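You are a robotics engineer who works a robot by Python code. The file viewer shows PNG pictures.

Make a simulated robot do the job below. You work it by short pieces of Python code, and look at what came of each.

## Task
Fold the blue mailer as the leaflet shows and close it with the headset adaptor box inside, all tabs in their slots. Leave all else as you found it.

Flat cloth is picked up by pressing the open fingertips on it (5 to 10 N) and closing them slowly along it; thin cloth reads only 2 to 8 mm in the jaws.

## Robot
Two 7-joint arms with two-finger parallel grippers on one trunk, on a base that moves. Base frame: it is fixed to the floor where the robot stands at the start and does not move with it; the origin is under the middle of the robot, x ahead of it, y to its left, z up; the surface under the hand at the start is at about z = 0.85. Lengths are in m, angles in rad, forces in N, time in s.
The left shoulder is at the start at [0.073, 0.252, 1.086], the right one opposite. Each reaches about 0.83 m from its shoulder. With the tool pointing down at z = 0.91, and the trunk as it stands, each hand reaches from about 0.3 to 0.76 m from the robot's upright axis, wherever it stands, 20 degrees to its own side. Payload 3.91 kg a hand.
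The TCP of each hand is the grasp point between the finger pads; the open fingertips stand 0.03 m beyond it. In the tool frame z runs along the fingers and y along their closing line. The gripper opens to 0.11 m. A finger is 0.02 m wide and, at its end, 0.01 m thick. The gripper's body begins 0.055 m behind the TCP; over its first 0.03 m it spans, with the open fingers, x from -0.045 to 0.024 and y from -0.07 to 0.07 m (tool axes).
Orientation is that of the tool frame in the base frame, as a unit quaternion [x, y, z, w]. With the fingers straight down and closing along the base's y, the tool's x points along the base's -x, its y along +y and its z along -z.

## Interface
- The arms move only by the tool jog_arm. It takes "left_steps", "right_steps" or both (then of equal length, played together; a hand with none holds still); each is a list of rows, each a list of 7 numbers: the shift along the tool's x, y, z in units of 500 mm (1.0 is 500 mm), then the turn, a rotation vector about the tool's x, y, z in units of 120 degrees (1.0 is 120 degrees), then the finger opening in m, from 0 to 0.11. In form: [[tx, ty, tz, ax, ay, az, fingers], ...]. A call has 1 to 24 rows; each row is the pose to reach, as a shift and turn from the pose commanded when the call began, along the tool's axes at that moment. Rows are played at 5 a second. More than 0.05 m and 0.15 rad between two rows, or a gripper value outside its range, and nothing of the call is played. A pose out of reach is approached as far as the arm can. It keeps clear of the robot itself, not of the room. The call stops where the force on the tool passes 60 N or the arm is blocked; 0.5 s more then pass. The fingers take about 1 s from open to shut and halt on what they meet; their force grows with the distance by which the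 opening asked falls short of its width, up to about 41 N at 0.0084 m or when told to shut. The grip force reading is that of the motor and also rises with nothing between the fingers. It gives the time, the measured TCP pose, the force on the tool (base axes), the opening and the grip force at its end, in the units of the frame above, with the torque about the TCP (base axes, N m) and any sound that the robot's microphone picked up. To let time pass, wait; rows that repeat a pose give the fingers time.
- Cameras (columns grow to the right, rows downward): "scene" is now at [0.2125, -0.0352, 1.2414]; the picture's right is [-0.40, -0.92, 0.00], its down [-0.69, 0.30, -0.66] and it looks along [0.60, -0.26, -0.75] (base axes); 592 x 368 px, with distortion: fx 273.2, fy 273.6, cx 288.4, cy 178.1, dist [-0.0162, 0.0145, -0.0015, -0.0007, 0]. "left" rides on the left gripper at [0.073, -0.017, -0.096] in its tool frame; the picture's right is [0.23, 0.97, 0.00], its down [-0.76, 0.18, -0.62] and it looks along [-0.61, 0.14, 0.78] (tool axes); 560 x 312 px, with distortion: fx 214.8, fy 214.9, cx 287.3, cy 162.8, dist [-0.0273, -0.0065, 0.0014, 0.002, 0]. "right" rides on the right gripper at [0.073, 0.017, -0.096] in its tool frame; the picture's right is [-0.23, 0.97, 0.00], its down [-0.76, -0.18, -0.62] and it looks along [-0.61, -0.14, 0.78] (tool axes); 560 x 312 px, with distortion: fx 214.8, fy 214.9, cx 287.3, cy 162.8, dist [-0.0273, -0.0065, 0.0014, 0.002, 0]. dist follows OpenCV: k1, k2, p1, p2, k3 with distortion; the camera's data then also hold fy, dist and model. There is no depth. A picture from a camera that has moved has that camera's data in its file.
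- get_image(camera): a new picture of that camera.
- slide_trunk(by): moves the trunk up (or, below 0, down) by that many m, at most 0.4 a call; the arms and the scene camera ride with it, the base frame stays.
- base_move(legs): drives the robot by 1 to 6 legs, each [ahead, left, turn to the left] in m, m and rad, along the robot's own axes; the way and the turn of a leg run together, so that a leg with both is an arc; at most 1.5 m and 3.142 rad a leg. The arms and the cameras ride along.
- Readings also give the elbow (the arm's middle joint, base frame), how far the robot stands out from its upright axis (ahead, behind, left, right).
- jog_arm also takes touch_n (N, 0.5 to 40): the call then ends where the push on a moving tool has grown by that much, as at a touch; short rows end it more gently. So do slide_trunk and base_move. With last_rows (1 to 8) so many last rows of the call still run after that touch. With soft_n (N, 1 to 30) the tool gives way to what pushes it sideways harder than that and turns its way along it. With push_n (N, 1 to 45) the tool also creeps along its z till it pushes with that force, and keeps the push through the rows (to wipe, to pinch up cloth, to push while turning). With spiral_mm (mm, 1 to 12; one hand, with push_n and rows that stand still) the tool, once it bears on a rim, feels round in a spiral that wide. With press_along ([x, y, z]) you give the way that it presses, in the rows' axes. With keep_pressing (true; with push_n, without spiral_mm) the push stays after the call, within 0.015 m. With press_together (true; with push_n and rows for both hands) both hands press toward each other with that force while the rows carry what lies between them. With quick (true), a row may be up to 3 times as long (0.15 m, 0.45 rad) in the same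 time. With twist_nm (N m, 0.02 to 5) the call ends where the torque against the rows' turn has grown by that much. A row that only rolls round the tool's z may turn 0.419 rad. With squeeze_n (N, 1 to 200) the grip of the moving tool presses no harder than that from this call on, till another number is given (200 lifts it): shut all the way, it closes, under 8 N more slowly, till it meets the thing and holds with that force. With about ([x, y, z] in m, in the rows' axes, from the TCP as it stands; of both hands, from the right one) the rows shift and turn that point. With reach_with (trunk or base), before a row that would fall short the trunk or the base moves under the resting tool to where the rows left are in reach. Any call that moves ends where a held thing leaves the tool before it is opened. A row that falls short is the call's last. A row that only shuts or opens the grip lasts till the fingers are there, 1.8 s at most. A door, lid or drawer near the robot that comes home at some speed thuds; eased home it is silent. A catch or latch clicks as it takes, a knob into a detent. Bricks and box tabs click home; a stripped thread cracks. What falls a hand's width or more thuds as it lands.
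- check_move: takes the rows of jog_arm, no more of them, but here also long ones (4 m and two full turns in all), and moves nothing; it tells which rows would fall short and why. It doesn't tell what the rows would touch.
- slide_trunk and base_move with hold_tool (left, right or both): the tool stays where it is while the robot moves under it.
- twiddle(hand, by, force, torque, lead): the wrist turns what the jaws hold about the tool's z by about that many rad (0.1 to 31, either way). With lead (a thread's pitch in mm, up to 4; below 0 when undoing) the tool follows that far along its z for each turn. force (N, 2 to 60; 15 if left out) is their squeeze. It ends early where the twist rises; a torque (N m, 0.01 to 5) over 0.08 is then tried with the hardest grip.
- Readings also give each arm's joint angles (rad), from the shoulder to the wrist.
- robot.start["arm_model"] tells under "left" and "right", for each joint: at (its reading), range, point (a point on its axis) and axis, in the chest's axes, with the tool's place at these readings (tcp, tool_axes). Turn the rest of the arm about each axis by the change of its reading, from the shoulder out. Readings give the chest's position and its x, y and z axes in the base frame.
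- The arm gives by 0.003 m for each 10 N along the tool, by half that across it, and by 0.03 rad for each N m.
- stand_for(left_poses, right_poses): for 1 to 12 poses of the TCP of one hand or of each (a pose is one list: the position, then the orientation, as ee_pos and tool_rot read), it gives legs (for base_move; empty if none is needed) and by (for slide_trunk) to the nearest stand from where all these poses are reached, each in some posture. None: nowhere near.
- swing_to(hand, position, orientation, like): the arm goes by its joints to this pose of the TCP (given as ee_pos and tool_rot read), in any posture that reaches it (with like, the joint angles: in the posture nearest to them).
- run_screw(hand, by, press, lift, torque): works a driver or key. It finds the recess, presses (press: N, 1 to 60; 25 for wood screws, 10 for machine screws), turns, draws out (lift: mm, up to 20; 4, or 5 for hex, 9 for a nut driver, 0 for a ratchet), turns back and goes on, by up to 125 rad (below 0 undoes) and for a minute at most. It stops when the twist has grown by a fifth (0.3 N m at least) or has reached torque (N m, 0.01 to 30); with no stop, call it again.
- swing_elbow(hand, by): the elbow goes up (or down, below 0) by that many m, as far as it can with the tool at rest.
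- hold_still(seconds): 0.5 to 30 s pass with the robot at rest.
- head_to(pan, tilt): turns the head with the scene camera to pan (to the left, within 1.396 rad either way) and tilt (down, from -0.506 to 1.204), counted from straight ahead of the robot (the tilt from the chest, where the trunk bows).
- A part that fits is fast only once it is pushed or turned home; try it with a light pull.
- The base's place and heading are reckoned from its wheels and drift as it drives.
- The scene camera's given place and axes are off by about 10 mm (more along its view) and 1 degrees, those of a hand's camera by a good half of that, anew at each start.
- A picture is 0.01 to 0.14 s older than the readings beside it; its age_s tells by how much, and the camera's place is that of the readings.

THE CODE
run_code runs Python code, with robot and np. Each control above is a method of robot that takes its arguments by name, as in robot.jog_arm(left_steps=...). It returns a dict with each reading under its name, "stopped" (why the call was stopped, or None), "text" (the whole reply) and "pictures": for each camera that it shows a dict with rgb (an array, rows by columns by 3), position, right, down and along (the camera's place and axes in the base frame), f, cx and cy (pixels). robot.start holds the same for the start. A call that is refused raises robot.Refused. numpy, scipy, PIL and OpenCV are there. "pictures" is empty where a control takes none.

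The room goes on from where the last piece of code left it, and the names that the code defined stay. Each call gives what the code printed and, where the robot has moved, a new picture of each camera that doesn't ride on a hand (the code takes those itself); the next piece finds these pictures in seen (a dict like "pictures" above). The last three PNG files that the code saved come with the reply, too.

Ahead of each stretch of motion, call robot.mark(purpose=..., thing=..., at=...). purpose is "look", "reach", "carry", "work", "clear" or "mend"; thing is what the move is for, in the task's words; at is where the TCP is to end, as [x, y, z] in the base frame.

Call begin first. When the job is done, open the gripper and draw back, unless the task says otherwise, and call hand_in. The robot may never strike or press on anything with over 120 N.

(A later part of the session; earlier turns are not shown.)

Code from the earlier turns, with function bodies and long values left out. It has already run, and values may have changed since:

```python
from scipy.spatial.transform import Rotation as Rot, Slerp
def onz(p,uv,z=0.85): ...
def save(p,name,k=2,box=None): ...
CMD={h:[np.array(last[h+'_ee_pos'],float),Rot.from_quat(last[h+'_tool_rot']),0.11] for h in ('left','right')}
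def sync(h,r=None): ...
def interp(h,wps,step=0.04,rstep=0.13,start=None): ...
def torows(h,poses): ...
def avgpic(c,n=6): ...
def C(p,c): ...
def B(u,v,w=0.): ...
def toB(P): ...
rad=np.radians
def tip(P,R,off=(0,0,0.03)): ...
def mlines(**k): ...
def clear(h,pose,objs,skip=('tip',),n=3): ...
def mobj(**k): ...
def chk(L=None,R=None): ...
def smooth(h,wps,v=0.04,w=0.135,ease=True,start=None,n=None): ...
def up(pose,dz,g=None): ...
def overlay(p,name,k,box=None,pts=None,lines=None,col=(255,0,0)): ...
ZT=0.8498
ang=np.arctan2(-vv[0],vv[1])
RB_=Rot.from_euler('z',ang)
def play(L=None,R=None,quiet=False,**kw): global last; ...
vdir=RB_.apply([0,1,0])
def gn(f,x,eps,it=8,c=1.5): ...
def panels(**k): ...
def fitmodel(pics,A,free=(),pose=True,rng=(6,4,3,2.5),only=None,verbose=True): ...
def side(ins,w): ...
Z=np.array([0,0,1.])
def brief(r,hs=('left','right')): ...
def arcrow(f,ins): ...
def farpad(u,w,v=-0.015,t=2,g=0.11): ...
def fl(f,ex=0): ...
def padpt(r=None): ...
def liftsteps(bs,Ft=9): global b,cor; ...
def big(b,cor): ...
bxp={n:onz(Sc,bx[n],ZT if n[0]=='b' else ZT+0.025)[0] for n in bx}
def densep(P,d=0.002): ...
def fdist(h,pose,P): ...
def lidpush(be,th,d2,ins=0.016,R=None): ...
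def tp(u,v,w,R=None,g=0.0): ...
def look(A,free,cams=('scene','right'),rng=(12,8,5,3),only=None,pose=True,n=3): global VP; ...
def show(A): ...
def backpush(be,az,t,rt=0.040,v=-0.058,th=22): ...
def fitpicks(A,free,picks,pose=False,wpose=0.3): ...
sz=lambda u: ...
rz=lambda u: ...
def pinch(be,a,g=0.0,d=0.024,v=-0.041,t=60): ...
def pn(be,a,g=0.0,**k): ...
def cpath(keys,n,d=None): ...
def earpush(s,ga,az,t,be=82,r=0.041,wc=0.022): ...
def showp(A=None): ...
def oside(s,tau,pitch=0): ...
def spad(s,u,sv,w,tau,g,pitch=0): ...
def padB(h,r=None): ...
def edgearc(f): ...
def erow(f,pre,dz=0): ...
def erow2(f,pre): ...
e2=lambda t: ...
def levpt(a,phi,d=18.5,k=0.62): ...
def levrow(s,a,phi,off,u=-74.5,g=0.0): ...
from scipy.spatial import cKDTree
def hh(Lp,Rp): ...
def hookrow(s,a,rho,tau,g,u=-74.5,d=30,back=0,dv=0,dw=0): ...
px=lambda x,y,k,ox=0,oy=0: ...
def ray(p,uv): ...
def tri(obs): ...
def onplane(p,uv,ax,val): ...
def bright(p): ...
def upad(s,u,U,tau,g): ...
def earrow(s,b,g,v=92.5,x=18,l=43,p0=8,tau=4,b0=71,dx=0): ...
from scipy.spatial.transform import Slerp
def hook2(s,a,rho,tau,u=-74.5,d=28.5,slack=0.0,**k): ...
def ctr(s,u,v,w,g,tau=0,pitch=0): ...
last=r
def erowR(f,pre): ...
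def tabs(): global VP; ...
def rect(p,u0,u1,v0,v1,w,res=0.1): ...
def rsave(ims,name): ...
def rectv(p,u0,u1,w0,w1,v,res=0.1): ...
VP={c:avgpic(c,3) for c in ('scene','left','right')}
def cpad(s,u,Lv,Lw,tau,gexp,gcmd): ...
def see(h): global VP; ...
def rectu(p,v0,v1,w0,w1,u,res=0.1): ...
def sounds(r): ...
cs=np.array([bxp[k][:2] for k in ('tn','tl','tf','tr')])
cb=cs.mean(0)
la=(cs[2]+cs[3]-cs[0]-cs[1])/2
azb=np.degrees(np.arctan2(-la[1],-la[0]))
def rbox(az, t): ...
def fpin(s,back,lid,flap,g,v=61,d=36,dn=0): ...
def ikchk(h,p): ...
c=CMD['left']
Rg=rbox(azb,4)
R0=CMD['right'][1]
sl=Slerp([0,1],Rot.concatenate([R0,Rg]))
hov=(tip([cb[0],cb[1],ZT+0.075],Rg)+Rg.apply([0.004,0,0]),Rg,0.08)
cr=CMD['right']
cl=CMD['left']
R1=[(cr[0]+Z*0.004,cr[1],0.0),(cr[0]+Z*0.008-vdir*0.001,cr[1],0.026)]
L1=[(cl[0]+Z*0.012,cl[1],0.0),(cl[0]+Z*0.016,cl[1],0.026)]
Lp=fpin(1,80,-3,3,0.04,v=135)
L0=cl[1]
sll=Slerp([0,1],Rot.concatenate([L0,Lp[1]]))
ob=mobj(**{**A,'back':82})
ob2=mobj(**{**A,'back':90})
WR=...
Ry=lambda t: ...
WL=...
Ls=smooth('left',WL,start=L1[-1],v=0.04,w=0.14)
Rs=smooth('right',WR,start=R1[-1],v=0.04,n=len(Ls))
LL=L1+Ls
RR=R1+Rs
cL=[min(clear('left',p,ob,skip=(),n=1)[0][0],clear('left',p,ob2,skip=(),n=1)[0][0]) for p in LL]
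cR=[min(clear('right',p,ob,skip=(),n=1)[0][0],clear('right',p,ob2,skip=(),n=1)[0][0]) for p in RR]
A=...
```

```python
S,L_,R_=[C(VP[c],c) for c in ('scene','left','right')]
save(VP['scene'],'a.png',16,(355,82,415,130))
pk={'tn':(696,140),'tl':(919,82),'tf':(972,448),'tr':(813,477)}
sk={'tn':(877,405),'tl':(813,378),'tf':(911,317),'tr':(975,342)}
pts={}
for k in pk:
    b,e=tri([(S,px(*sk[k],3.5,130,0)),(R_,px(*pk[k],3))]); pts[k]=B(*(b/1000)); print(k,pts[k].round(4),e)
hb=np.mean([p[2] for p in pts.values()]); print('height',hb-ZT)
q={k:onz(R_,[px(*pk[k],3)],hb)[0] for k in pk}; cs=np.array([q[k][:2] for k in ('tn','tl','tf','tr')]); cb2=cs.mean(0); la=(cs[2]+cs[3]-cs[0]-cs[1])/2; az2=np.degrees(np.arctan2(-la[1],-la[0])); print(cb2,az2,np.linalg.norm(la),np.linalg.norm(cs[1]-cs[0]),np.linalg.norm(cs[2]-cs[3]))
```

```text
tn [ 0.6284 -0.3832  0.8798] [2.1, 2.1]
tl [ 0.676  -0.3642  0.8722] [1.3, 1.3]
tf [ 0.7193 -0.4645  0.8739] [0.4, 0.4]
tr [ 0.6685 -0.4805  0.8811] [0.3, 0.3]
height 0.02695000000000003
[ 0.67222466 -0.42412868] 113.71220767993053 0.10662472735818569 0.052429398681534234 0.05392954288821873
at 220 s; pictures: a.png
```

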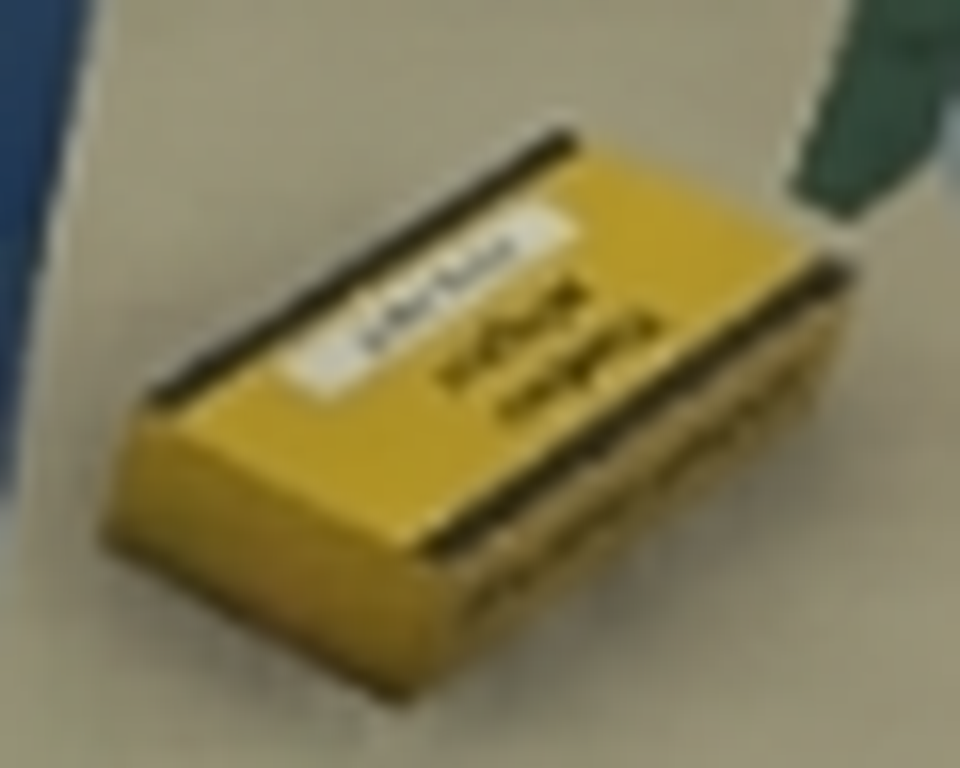

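```python
Rg=rbox(az2,4); gp=(tip([cb2[0],cb2[1],ZT+0.007],Rg),Rg,0.072)
rows=smooth('right',[(gp[0]+Z*0.03,Rg,0.078),gp],v=0.025)+[(gp[0],Rg,0.056),(gp[0],Rg,0.044),(gp[0],Rg,0.044),(gp[0],Rg,0.044)]
robot.mark(purpose='reach',thing='headset adaptor box',at=gp[0].tolist())
r=play(R=rows,squeeze_n=22)
Rp=rbox(np.degrees(ang)+90,4); sl=Slerp([0,1],Rot.concatenate([Rg,Rp])); gb=0.044
W=[(gp[0]+Z*0.035,Rg,gb),tp(110,-275,72,sl(0.1),gb),tp(-30,-250,88,sl(0.5),gb),tp(-90,-160,88,sl(0.9),gb),tp(-90,-45,84,Rp,gb),tp(-86,-10,58,Rp,gb),tp(-84,-8,20,Rp,gb)]
Rc=smooth('right',W,v=0.04); chk(R=Rc); ob=mobj(**A)
Yp=np.stack(np.meshgrid(np.linspace(-.054,.054,9),np.linspace(-.027,.027,5),[0.0,0.027]),-1).reshape(-1,3)
Ybox=np.array([cb2[0],cb2[1],ZT])+Rot.from_euler('z',rad(az2)).apply(Yp); Yt=Rg.inv().apply(Ybox-gp[0]); allp=cKDTree(np.concatenate(list(ob.values())))
print([clear('right',p,ob,skip=(),n=1)[0][0] for p in Rc]); print([round(allp.query(p[0]+p[1].apply(Yt))[0].min()*1000) for p in Rc]); print([round(hh(tuple(CMD['left']),p)) for p in Rc[-6:]])
save(avgpic('right',2),'a.png',2)
```

```text
right tipB [ 182.5 -261.9   23. ] F [6.5, 0.5, 33.2] mean [5.88, 0.04, 33.85] T [0.48, -0.76, 0.01] open 0.0482 gf 16.5 err [ 3.9  3.7 16. ] 3.4
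{'time_s': 226.9}
every row is in reach
[109, 119, 100, 86, 70, 54, 46, 45, 52, 58, 36, 32, 31, 28, 22, 18]
[188, 180, 164, 150, 134, 118, 105, 86, 60, 33, 26, 25, 23, 17, 25, 12]
[152, 117, 85, 58, 49, 53]
at 227 s; pictures: scene, a.png
```

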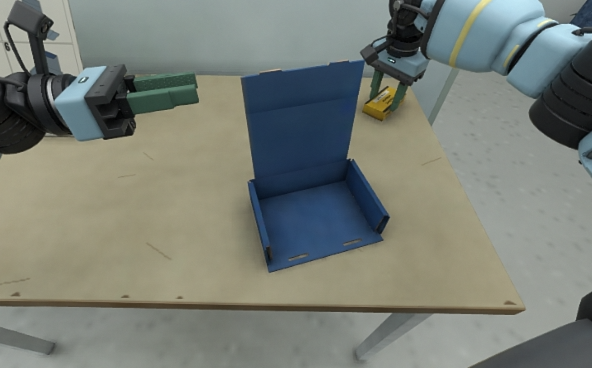

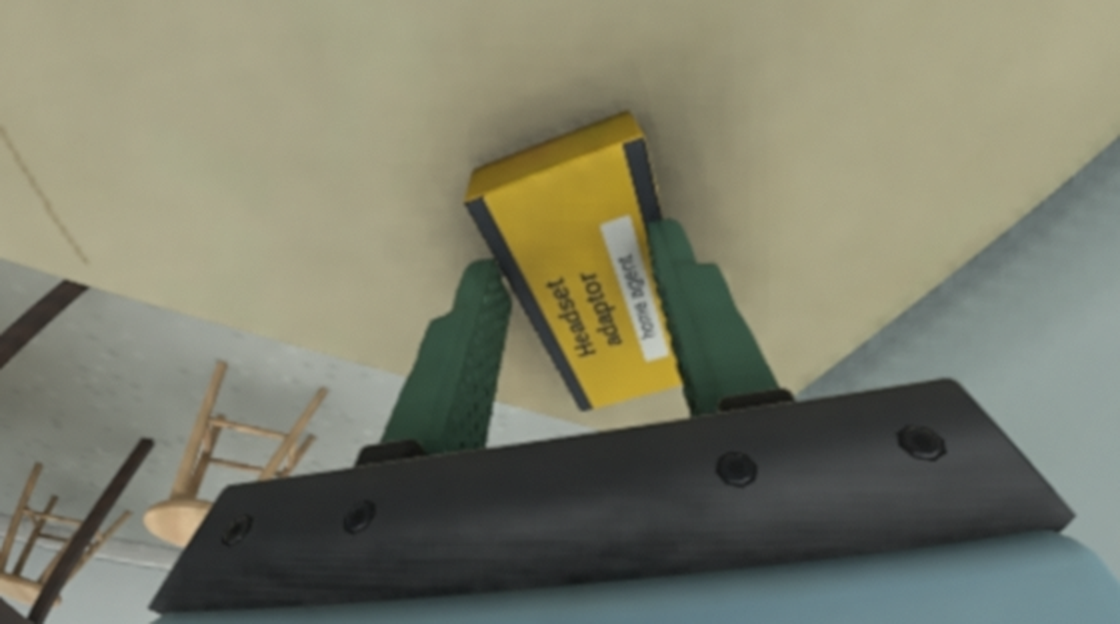

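```python
print(last['right_joint angles'],last['right_elbow'])
rows=[(gp[0]+Z*0.014,Rg,0.05),(gp[0]+Z*0.028,Rg,0.07),(gp[0]+Z*0.032,Rg,0.09),(gp[0]+Z*0.032,Rg,0.09)]
robot.mark(purpose='mend',thing='headset adaptor box',at=rows[-1][0].tolist())
t0=last['time_s']; r=play(R=rows,squeeze_n=200); print(r['right_joint angles'],r['right_elbow'])
VP={c:avgpic(c,3) for c in ('scene','right')}; save(VP['right'],'a.png',3); save(VP['scene'],'b.png',10,(340,50,440,135))
```

```text
[2.075, 0.66, -1.482, 0.822, -1.688, 1.534, -1.817] [0.3528, -0.4335, 1.0832]
right tipB [ 176.4 -267.8   39.6] F [0.7, -0.5, 0.2] mean None T [-0.03, 0.03, 0.03] open 0.0904 gf 0.1 err [-0.8 -1.5  0.6] 0.3
{'time_s': 228.2}
[2.11, 0.641, -1.496, 0.787, -1.689, 1.609, -1.838] [0.3609, -0.4271, 1.0917]
at 228 s; pictures: scene, a.png, b.png
```

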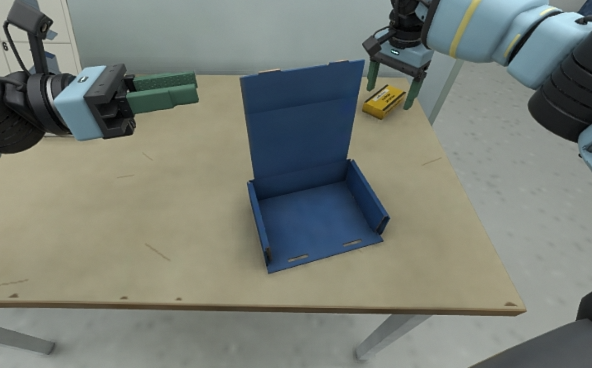

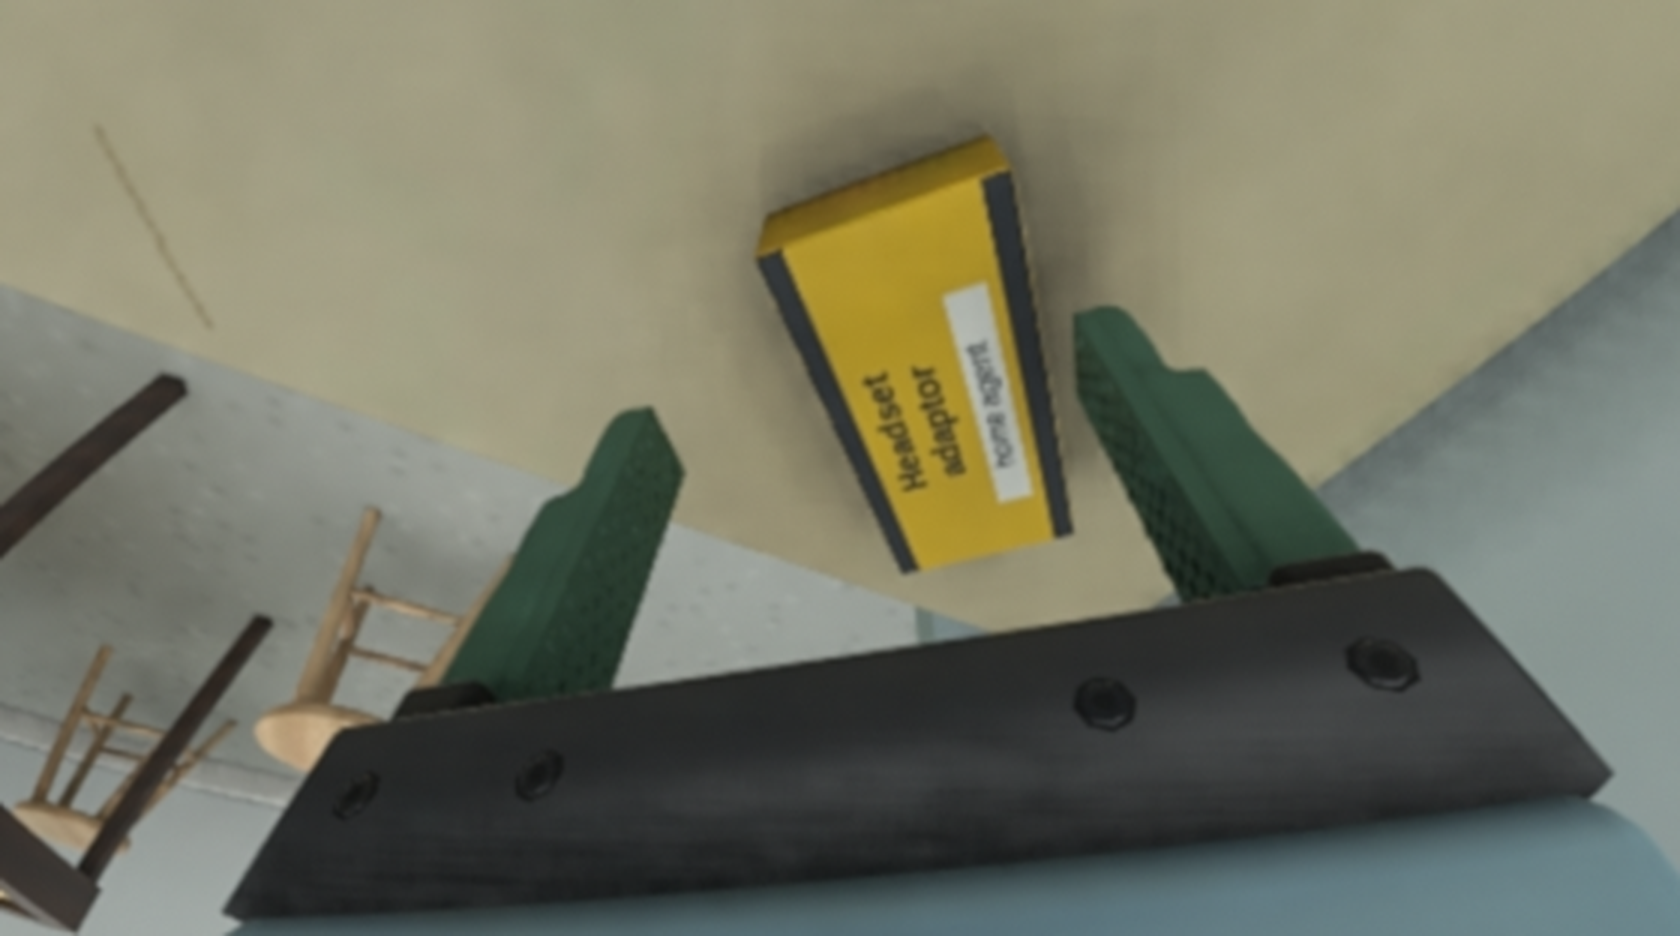

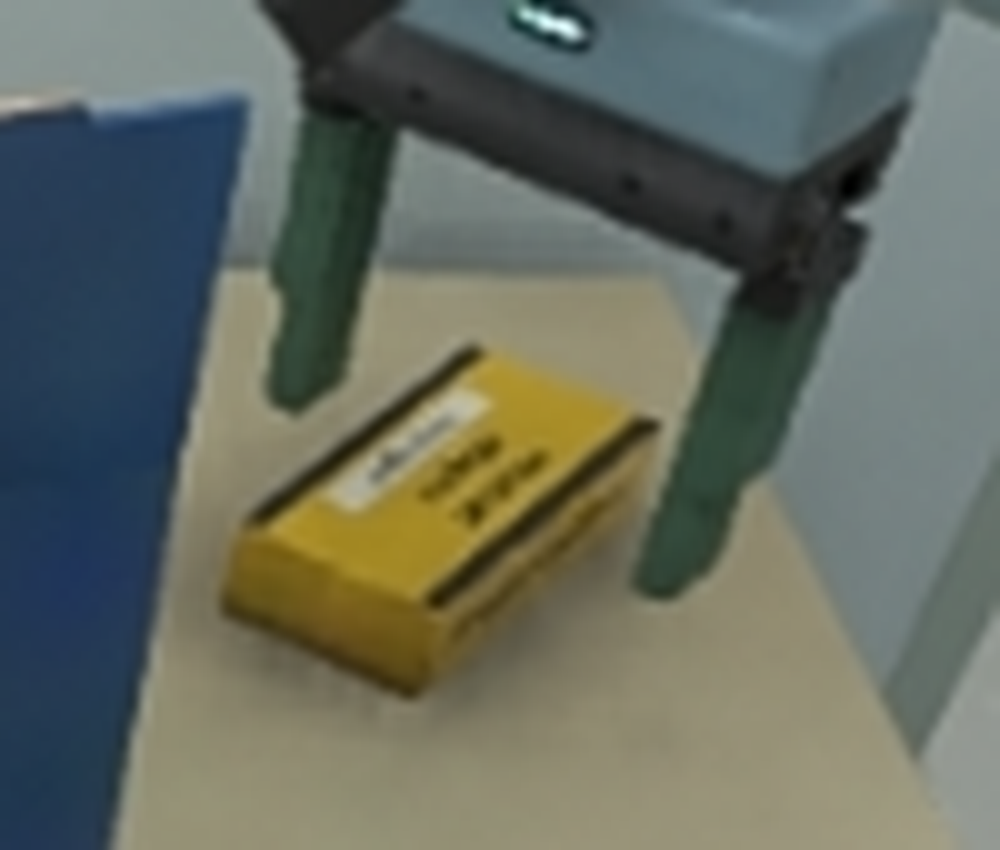

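```python
sync('right'); R_=C(VP['right'],'right')
pk={'tn':(757,258),'tl':(1011,170),'tf':(1074,533),'tr':(902,575)}
q={k:onz(R_,[px(*pk[k],3)],hb)[0] for k in pk}; cs=np.array([q[k][:2] for k in ('tn','tl','tf','tr')]); cb2=cs.mean(0); la=(cs[2]+cs[3]-cs[0]-cs[1])/2; az2=np.degrees(np.arctan2(-la[1],-la[0])); print(cb2,az2,np.linalg.norm(la),np.linalg.norm(cs[1]-cs[0]),np.linalg.norm(cs[2]-cs[3]))
Rg=rbox(az2,4); gp=(tip([cb2[0],cb2[1],ZT+0.007],Rg),Rg,0.09)
rows=smooth('right',[(gp[0]+Z*0.024,Rg,0.09),gp],v=0.014)
robot.mark(purpose='reach',thing='headset adaptor box',at=gp[0].tolist())
r=play(R=rows)
if np.linalg.norm(r['right_wrist_force'])<3:
    r=play(R=[(gp[0],Rg,gg) for gg in (0.07,0.056,0.046,0.046)])
save(avgpic('right',2),'a.png',2)
```

```text
[ 0.69354013 -0.43477454] 118.69662942353787 0.10682679422379524 0.052883017375639677 0.05329665090632115
right tipB [ 198.  -275.6    5.1] F [0.6, -0.6, 0.0] mean None T [0.02, -0.01, -0.02] open 0.0904 gf 0.2 err [-0.8  0.4 -1.9] 0.3
{'time_s': 229.7}
right tipB [ 198.1 -275.8    5.4] F [-0.1, 0.7, 0.4] mean [0.07, -0.09, 0.02] T [0.03, 0.02, -0.01] open 0.0533 gf 35.9 err [-0.8  0.3 -1.6] 0.3
{'time_s': 231.1}
at 231 s; pictures: scene, a.png
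```

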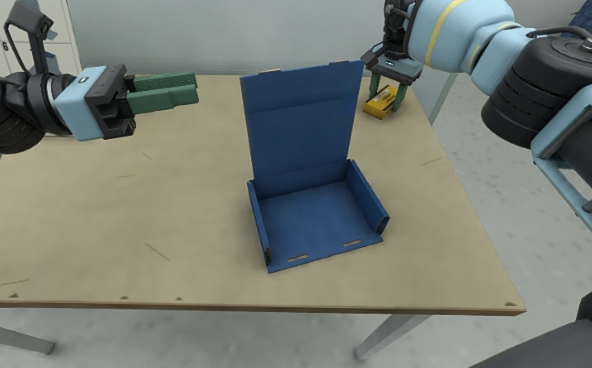

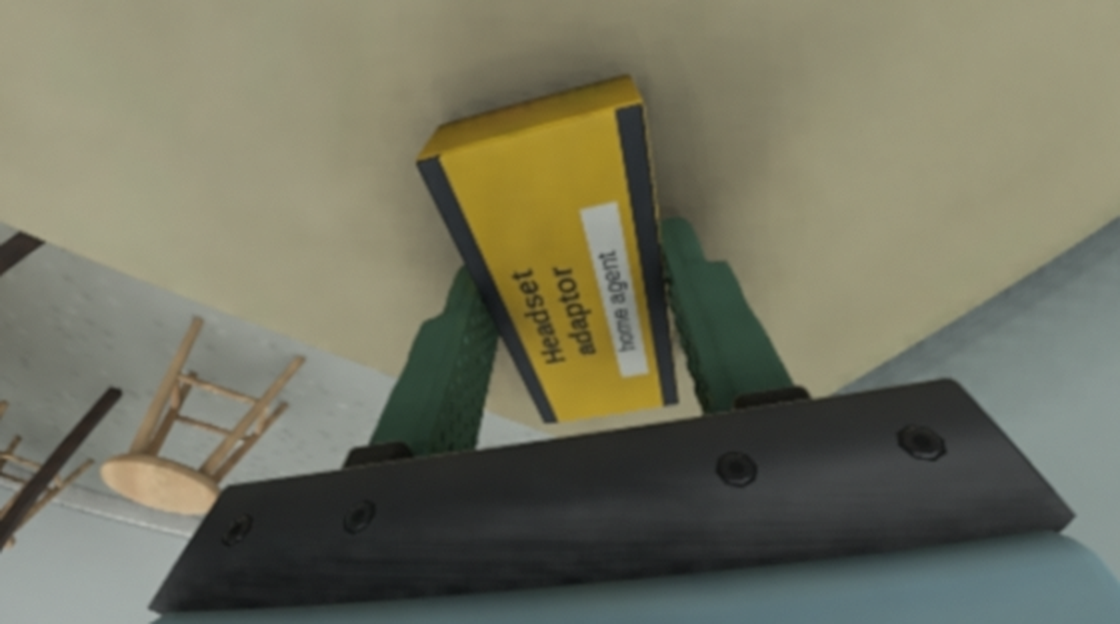

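```python
Rp=rbox(np.degrees(ang)+90,4); sl=Slerp([0,1],Rot.concatenate([Rg,Rp])); gb=0.0495
W=[(gp[0]+Z*0.035,Rg,gb),tp(120,-285,78,sl(0.1),gb),tp(-30,-262,92,sl(0.5),gb),tp(-100,-170,92,sl(0.9),gb),tp(-98,-55,88,Rp,gb),tp(-90,-9,70,Rp,gb)]
Rc=[(p[0],p[1],gb) for p in smooth('right',W,v=0.036)]
robot.mark(purpose='carry',thing='headset adaptor box',at=tp(-84,-8,7.5,Rp,gb)[0].tolist())
r=play(R=Rc); print(r['right_joint angles'],r['right_elbow'])
VP={c:avgpic(c,3) for c in ('scene','left','right')}; save(VP['scene'],'a.png',3.5,(130,0,480,320)); save(VP['left'],'b.png',2.5); overlay(C(VP['right'],'right'),'c.png',2.5,lines=mlines(**A))
```

```text
right tipB [-88.6  -7.4  71.7] F [-0.2, 0.1, -1.2] mean None T [0.03, -0.01, -0.01] open 0.0537 gf 18.6 err [1.4 1.5 1.7] 0.2
{'time_s': 235.7}
[2.189, 0.679, -1.494, 2.11, -1.456, 1.716, -0.087] [0.3499, -0.4406, 1.1145]
at 236 s; pictures: scene, a.png, b.png, c.png
```

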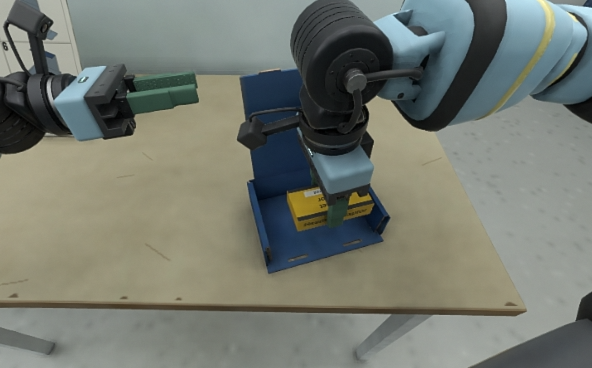

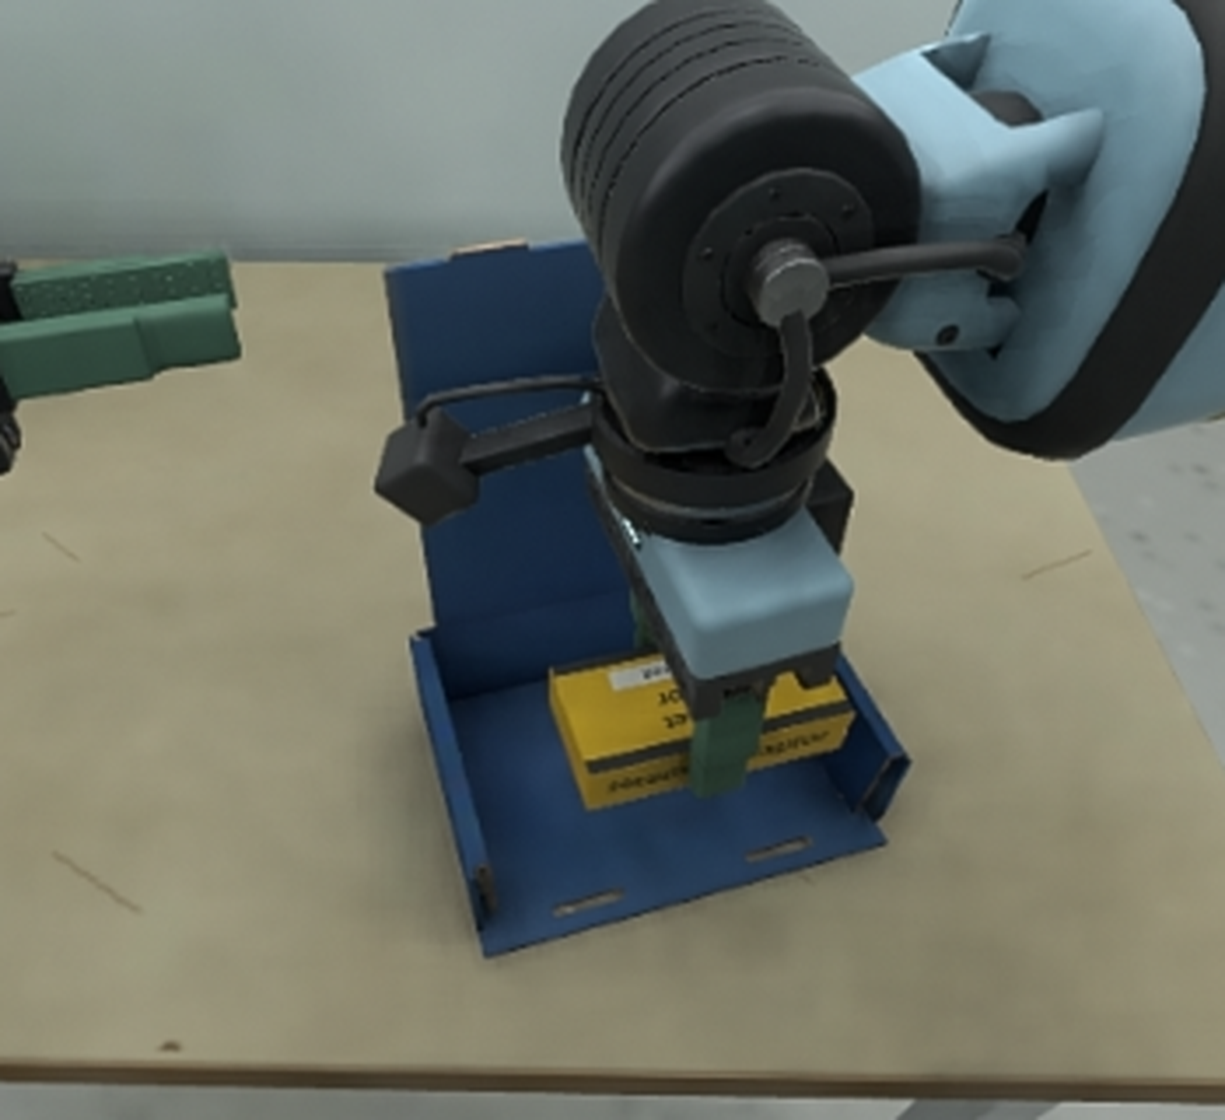

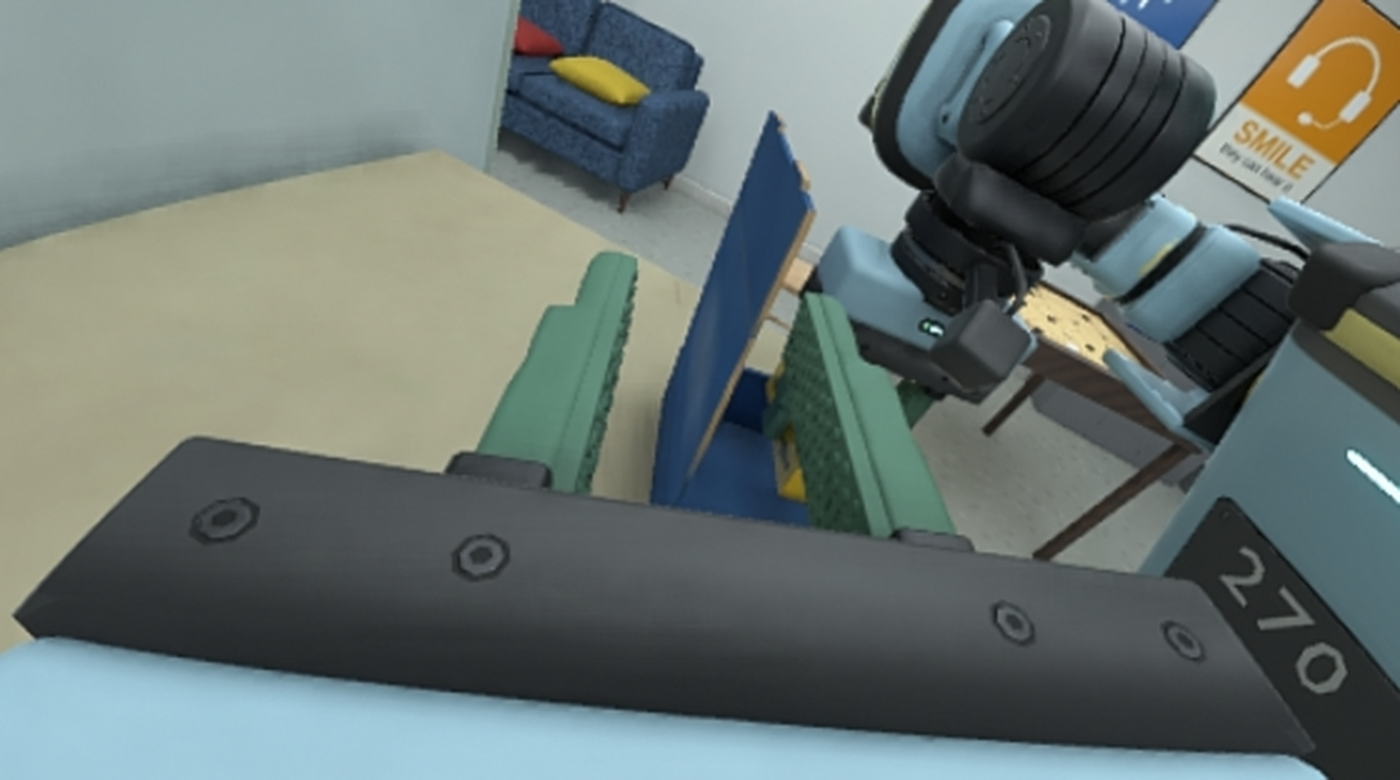

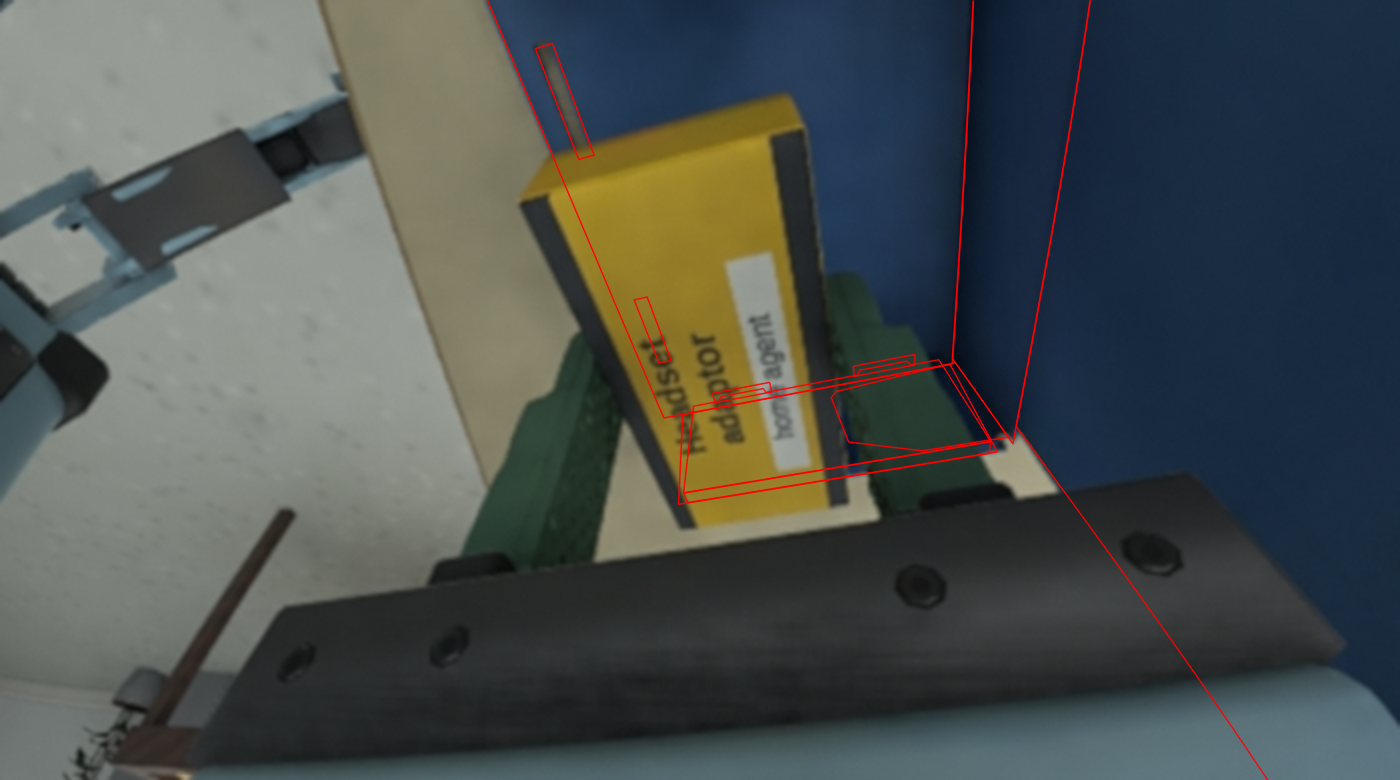

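```python
sync('right')
Rr=smooth('right',[tp(-84,-8,35,Rp,gb),tp(-83,-8,14,Rp,gb)],v=0.022)
Rr=[(p[0],p[1],gb) for p in Rr]
r=play(R=Rr)
r=play(R=[tp(-83,-8,w,Rp,gb) for w in (10,6,2,-1)],touch_n=9)
VP={c:avgpic(c,3) for c in ('scene','left')}
A=fitmodel([C(VP[c],c) for c in VP],A,free=('back','lid','flap'),rng=(6,4,3),only=('lid','flap'),pose=False); show(A)
b0,l0,f0=A['back'],A['lid'],A['flap']
Lr=smooth('left',[fpin(1,b0,l0,f0,0.036,v=100),fpin(1,b0,l0,f0,0.026,v=61)],v=0.03)
print([clear('left',p,mobj(**A),skip=(),n=1)[0] for p in Lr],[round(hh(p,tuple(CMD['right']))) for p in Lr])
```

```text
right tipB [-84.2 -10.9  12.4] F [-0.1, -0.7, -1.0] mean None T [0.04, -0.04, -0.02] open 0.0537 gf 18.7 err [-1.2 -3.  -1.6] 0.1
{'time_s': 236.9}
STOPPED stopped in row 3 (right hand): the force on the tool changed by as much as was asked; the 
right tipB [-85.8  -9.5   8.8] F [-0.1, -0.1, 0.6] mean None T [-0.05, 0.04, 0.04] open 0.0537 gf 18.2 err [-2.8 -1.5 -0. ] 0.1
{'time_s': 238.1}
fit d(mm,mm,deg) [0. 0. 0.] {'back': 82.1, 'lid': 5.3, 'flap': 1.6} n [42, 89] rms 1.49 O [ 0.5075 -0.15    0.8498] -2.63
[(44, 'tip+', 'flap'), (28, 'tip+', 'flap'), (15, 'tip+', 'flap'), (13, 'fin+', 'flap')] [49, 35, 28, 23]
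at 238 s; pictures: scene, a.png, b.png
```

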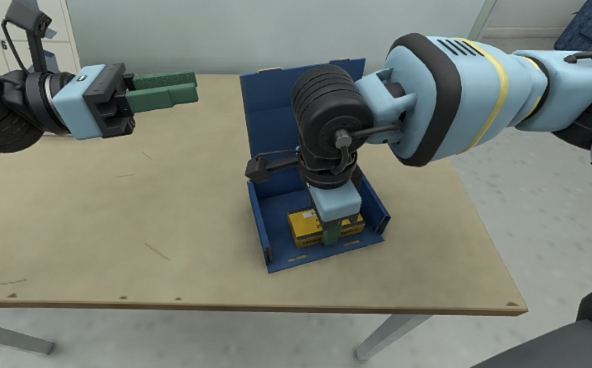

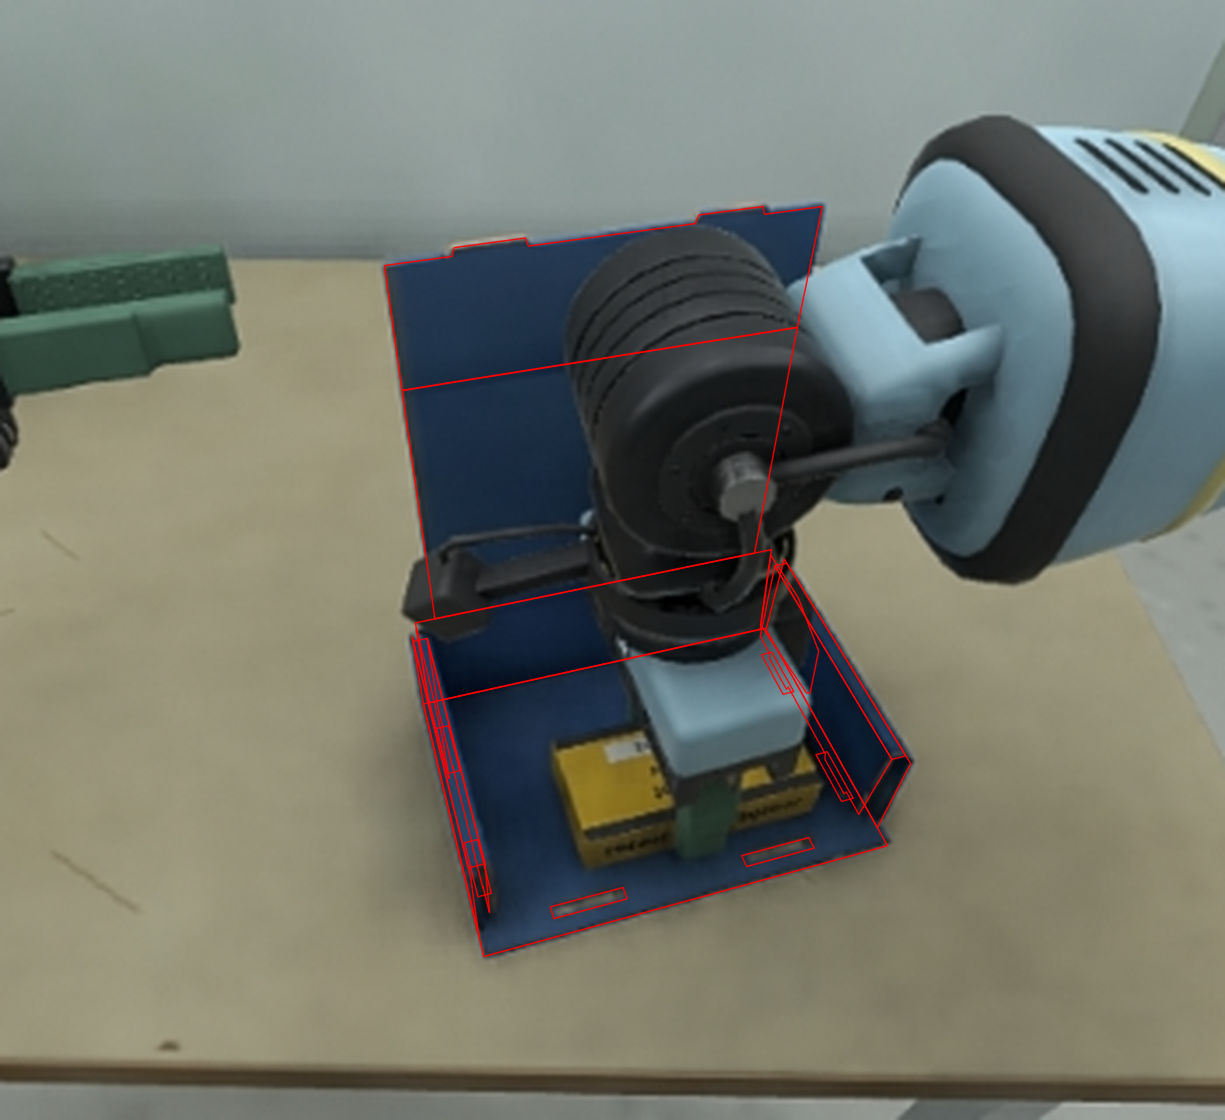

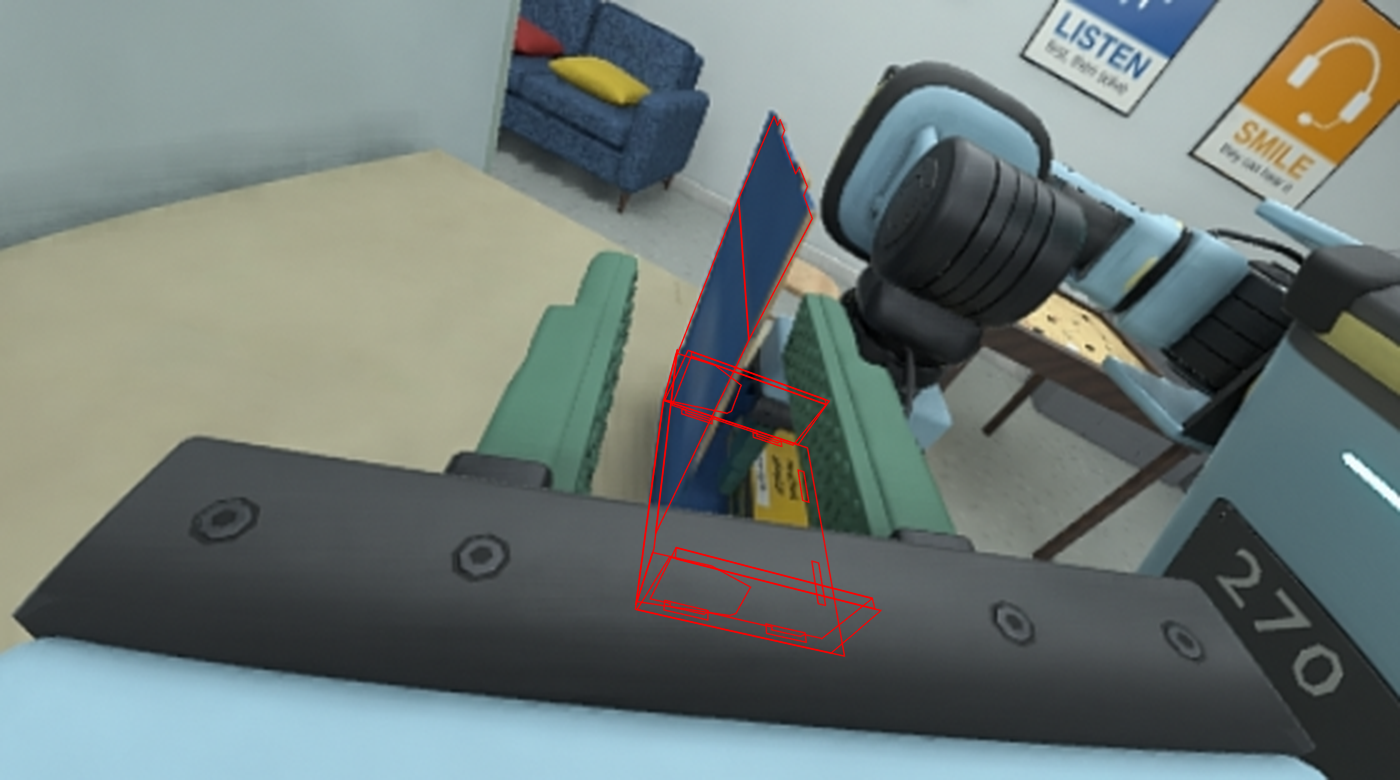

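```python
VP={c:avgpic(c,3) for c in ('scene','left','right')}
save(VP['scene'],'s.png',2); save(VP['left'],'l.png',2); save(VP['right'],'r.png',2)
print(len(Lr)); 
for p in Lr: print((toB(p[0]+p[1].apply([0,0,0.03]))*1000).round(1),p[2])
```

```text
4
[ 29.  125.6 211.7] 0.0395726682135763
[ 12.9 103.2 213.3] 0.03651276654579107
[ 12.   75.1 213.4] 0.03013015872181213
[ 12.4  61.  213.4] 0.026
at 238 s; pictures: s.png, l.png, r.png
```

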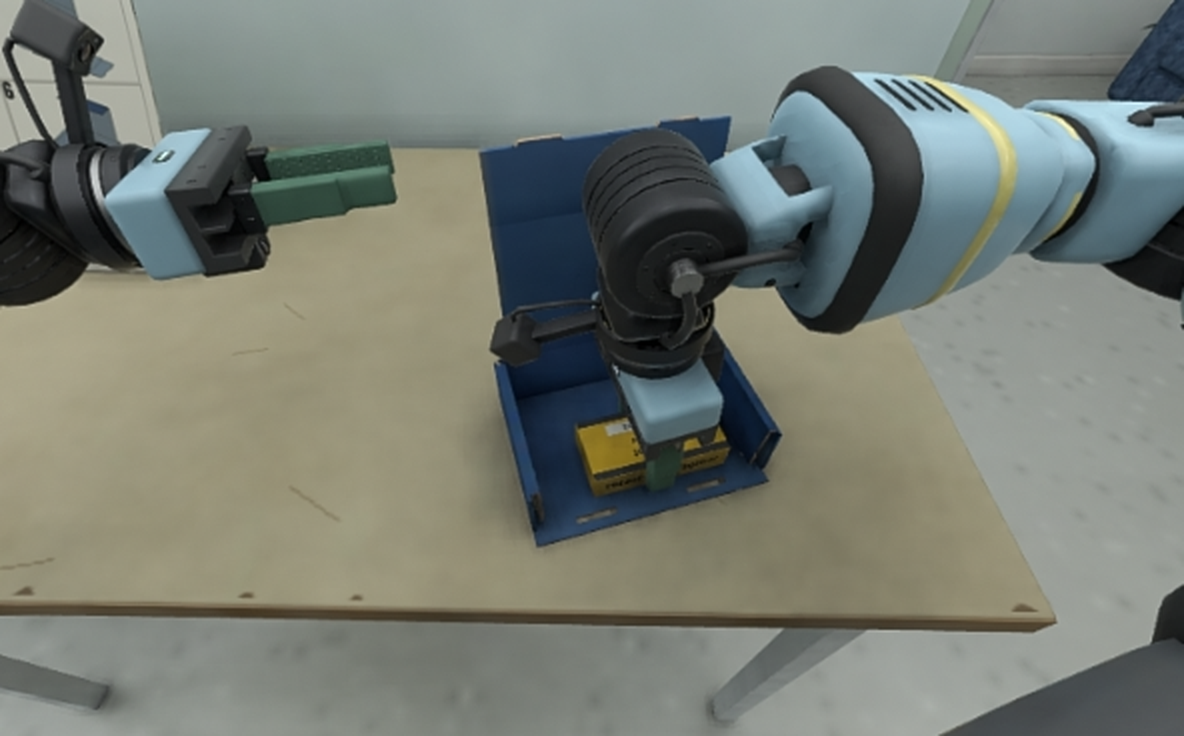

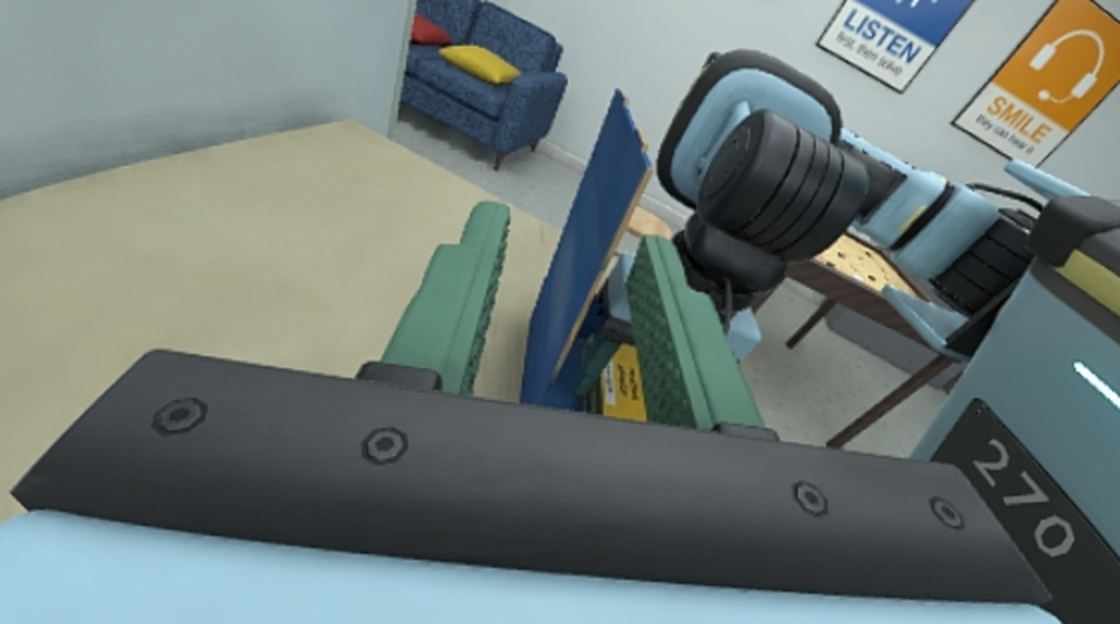

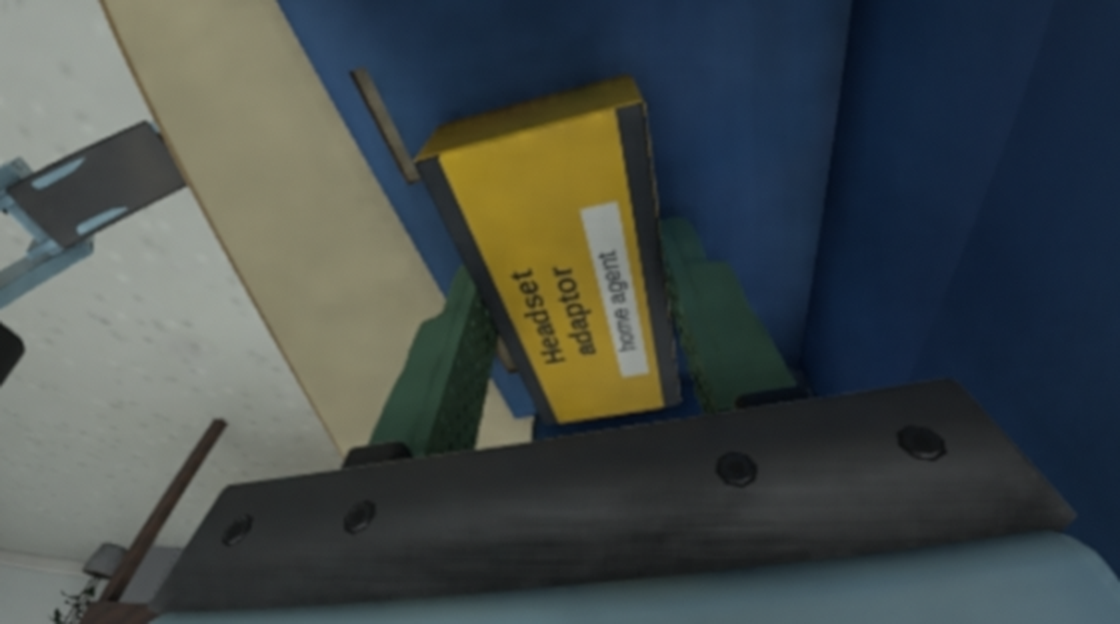

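```python
robot.mark(purpose='reach',thing="mailer lid's front flap",at=Lr[-1][0].tolist())
Rn=up(tuple(CMD['right']),-0.005)
r=play(L=Lr,R=interp('right',[(Rn[0],Rn[1],Rn[2],3)]))
VP={c:avgpic(c,3) for c in ('scene','left')}
save(VP['left'],'l.png',2)
```

```text
left tipB [ 11.   61.  213.7] F [-0.9, -0.6, -0.3] mean None T [-0.02, 0.01, -0.01] open 0.0262 gf 0.1 err [-1.4  0.   0.3] 0.2
right tipB [-85.8  -9.5   8.7] F [3.1, 1.0, 11.2] mean None T [-0.1, 0.22, 0.03] open 0.0537 gf 18.8 err [-2.8 -1.5  4.9] 0.1
{'time_s': 239.4}
at 239 s; pictures: scene, l.png
```

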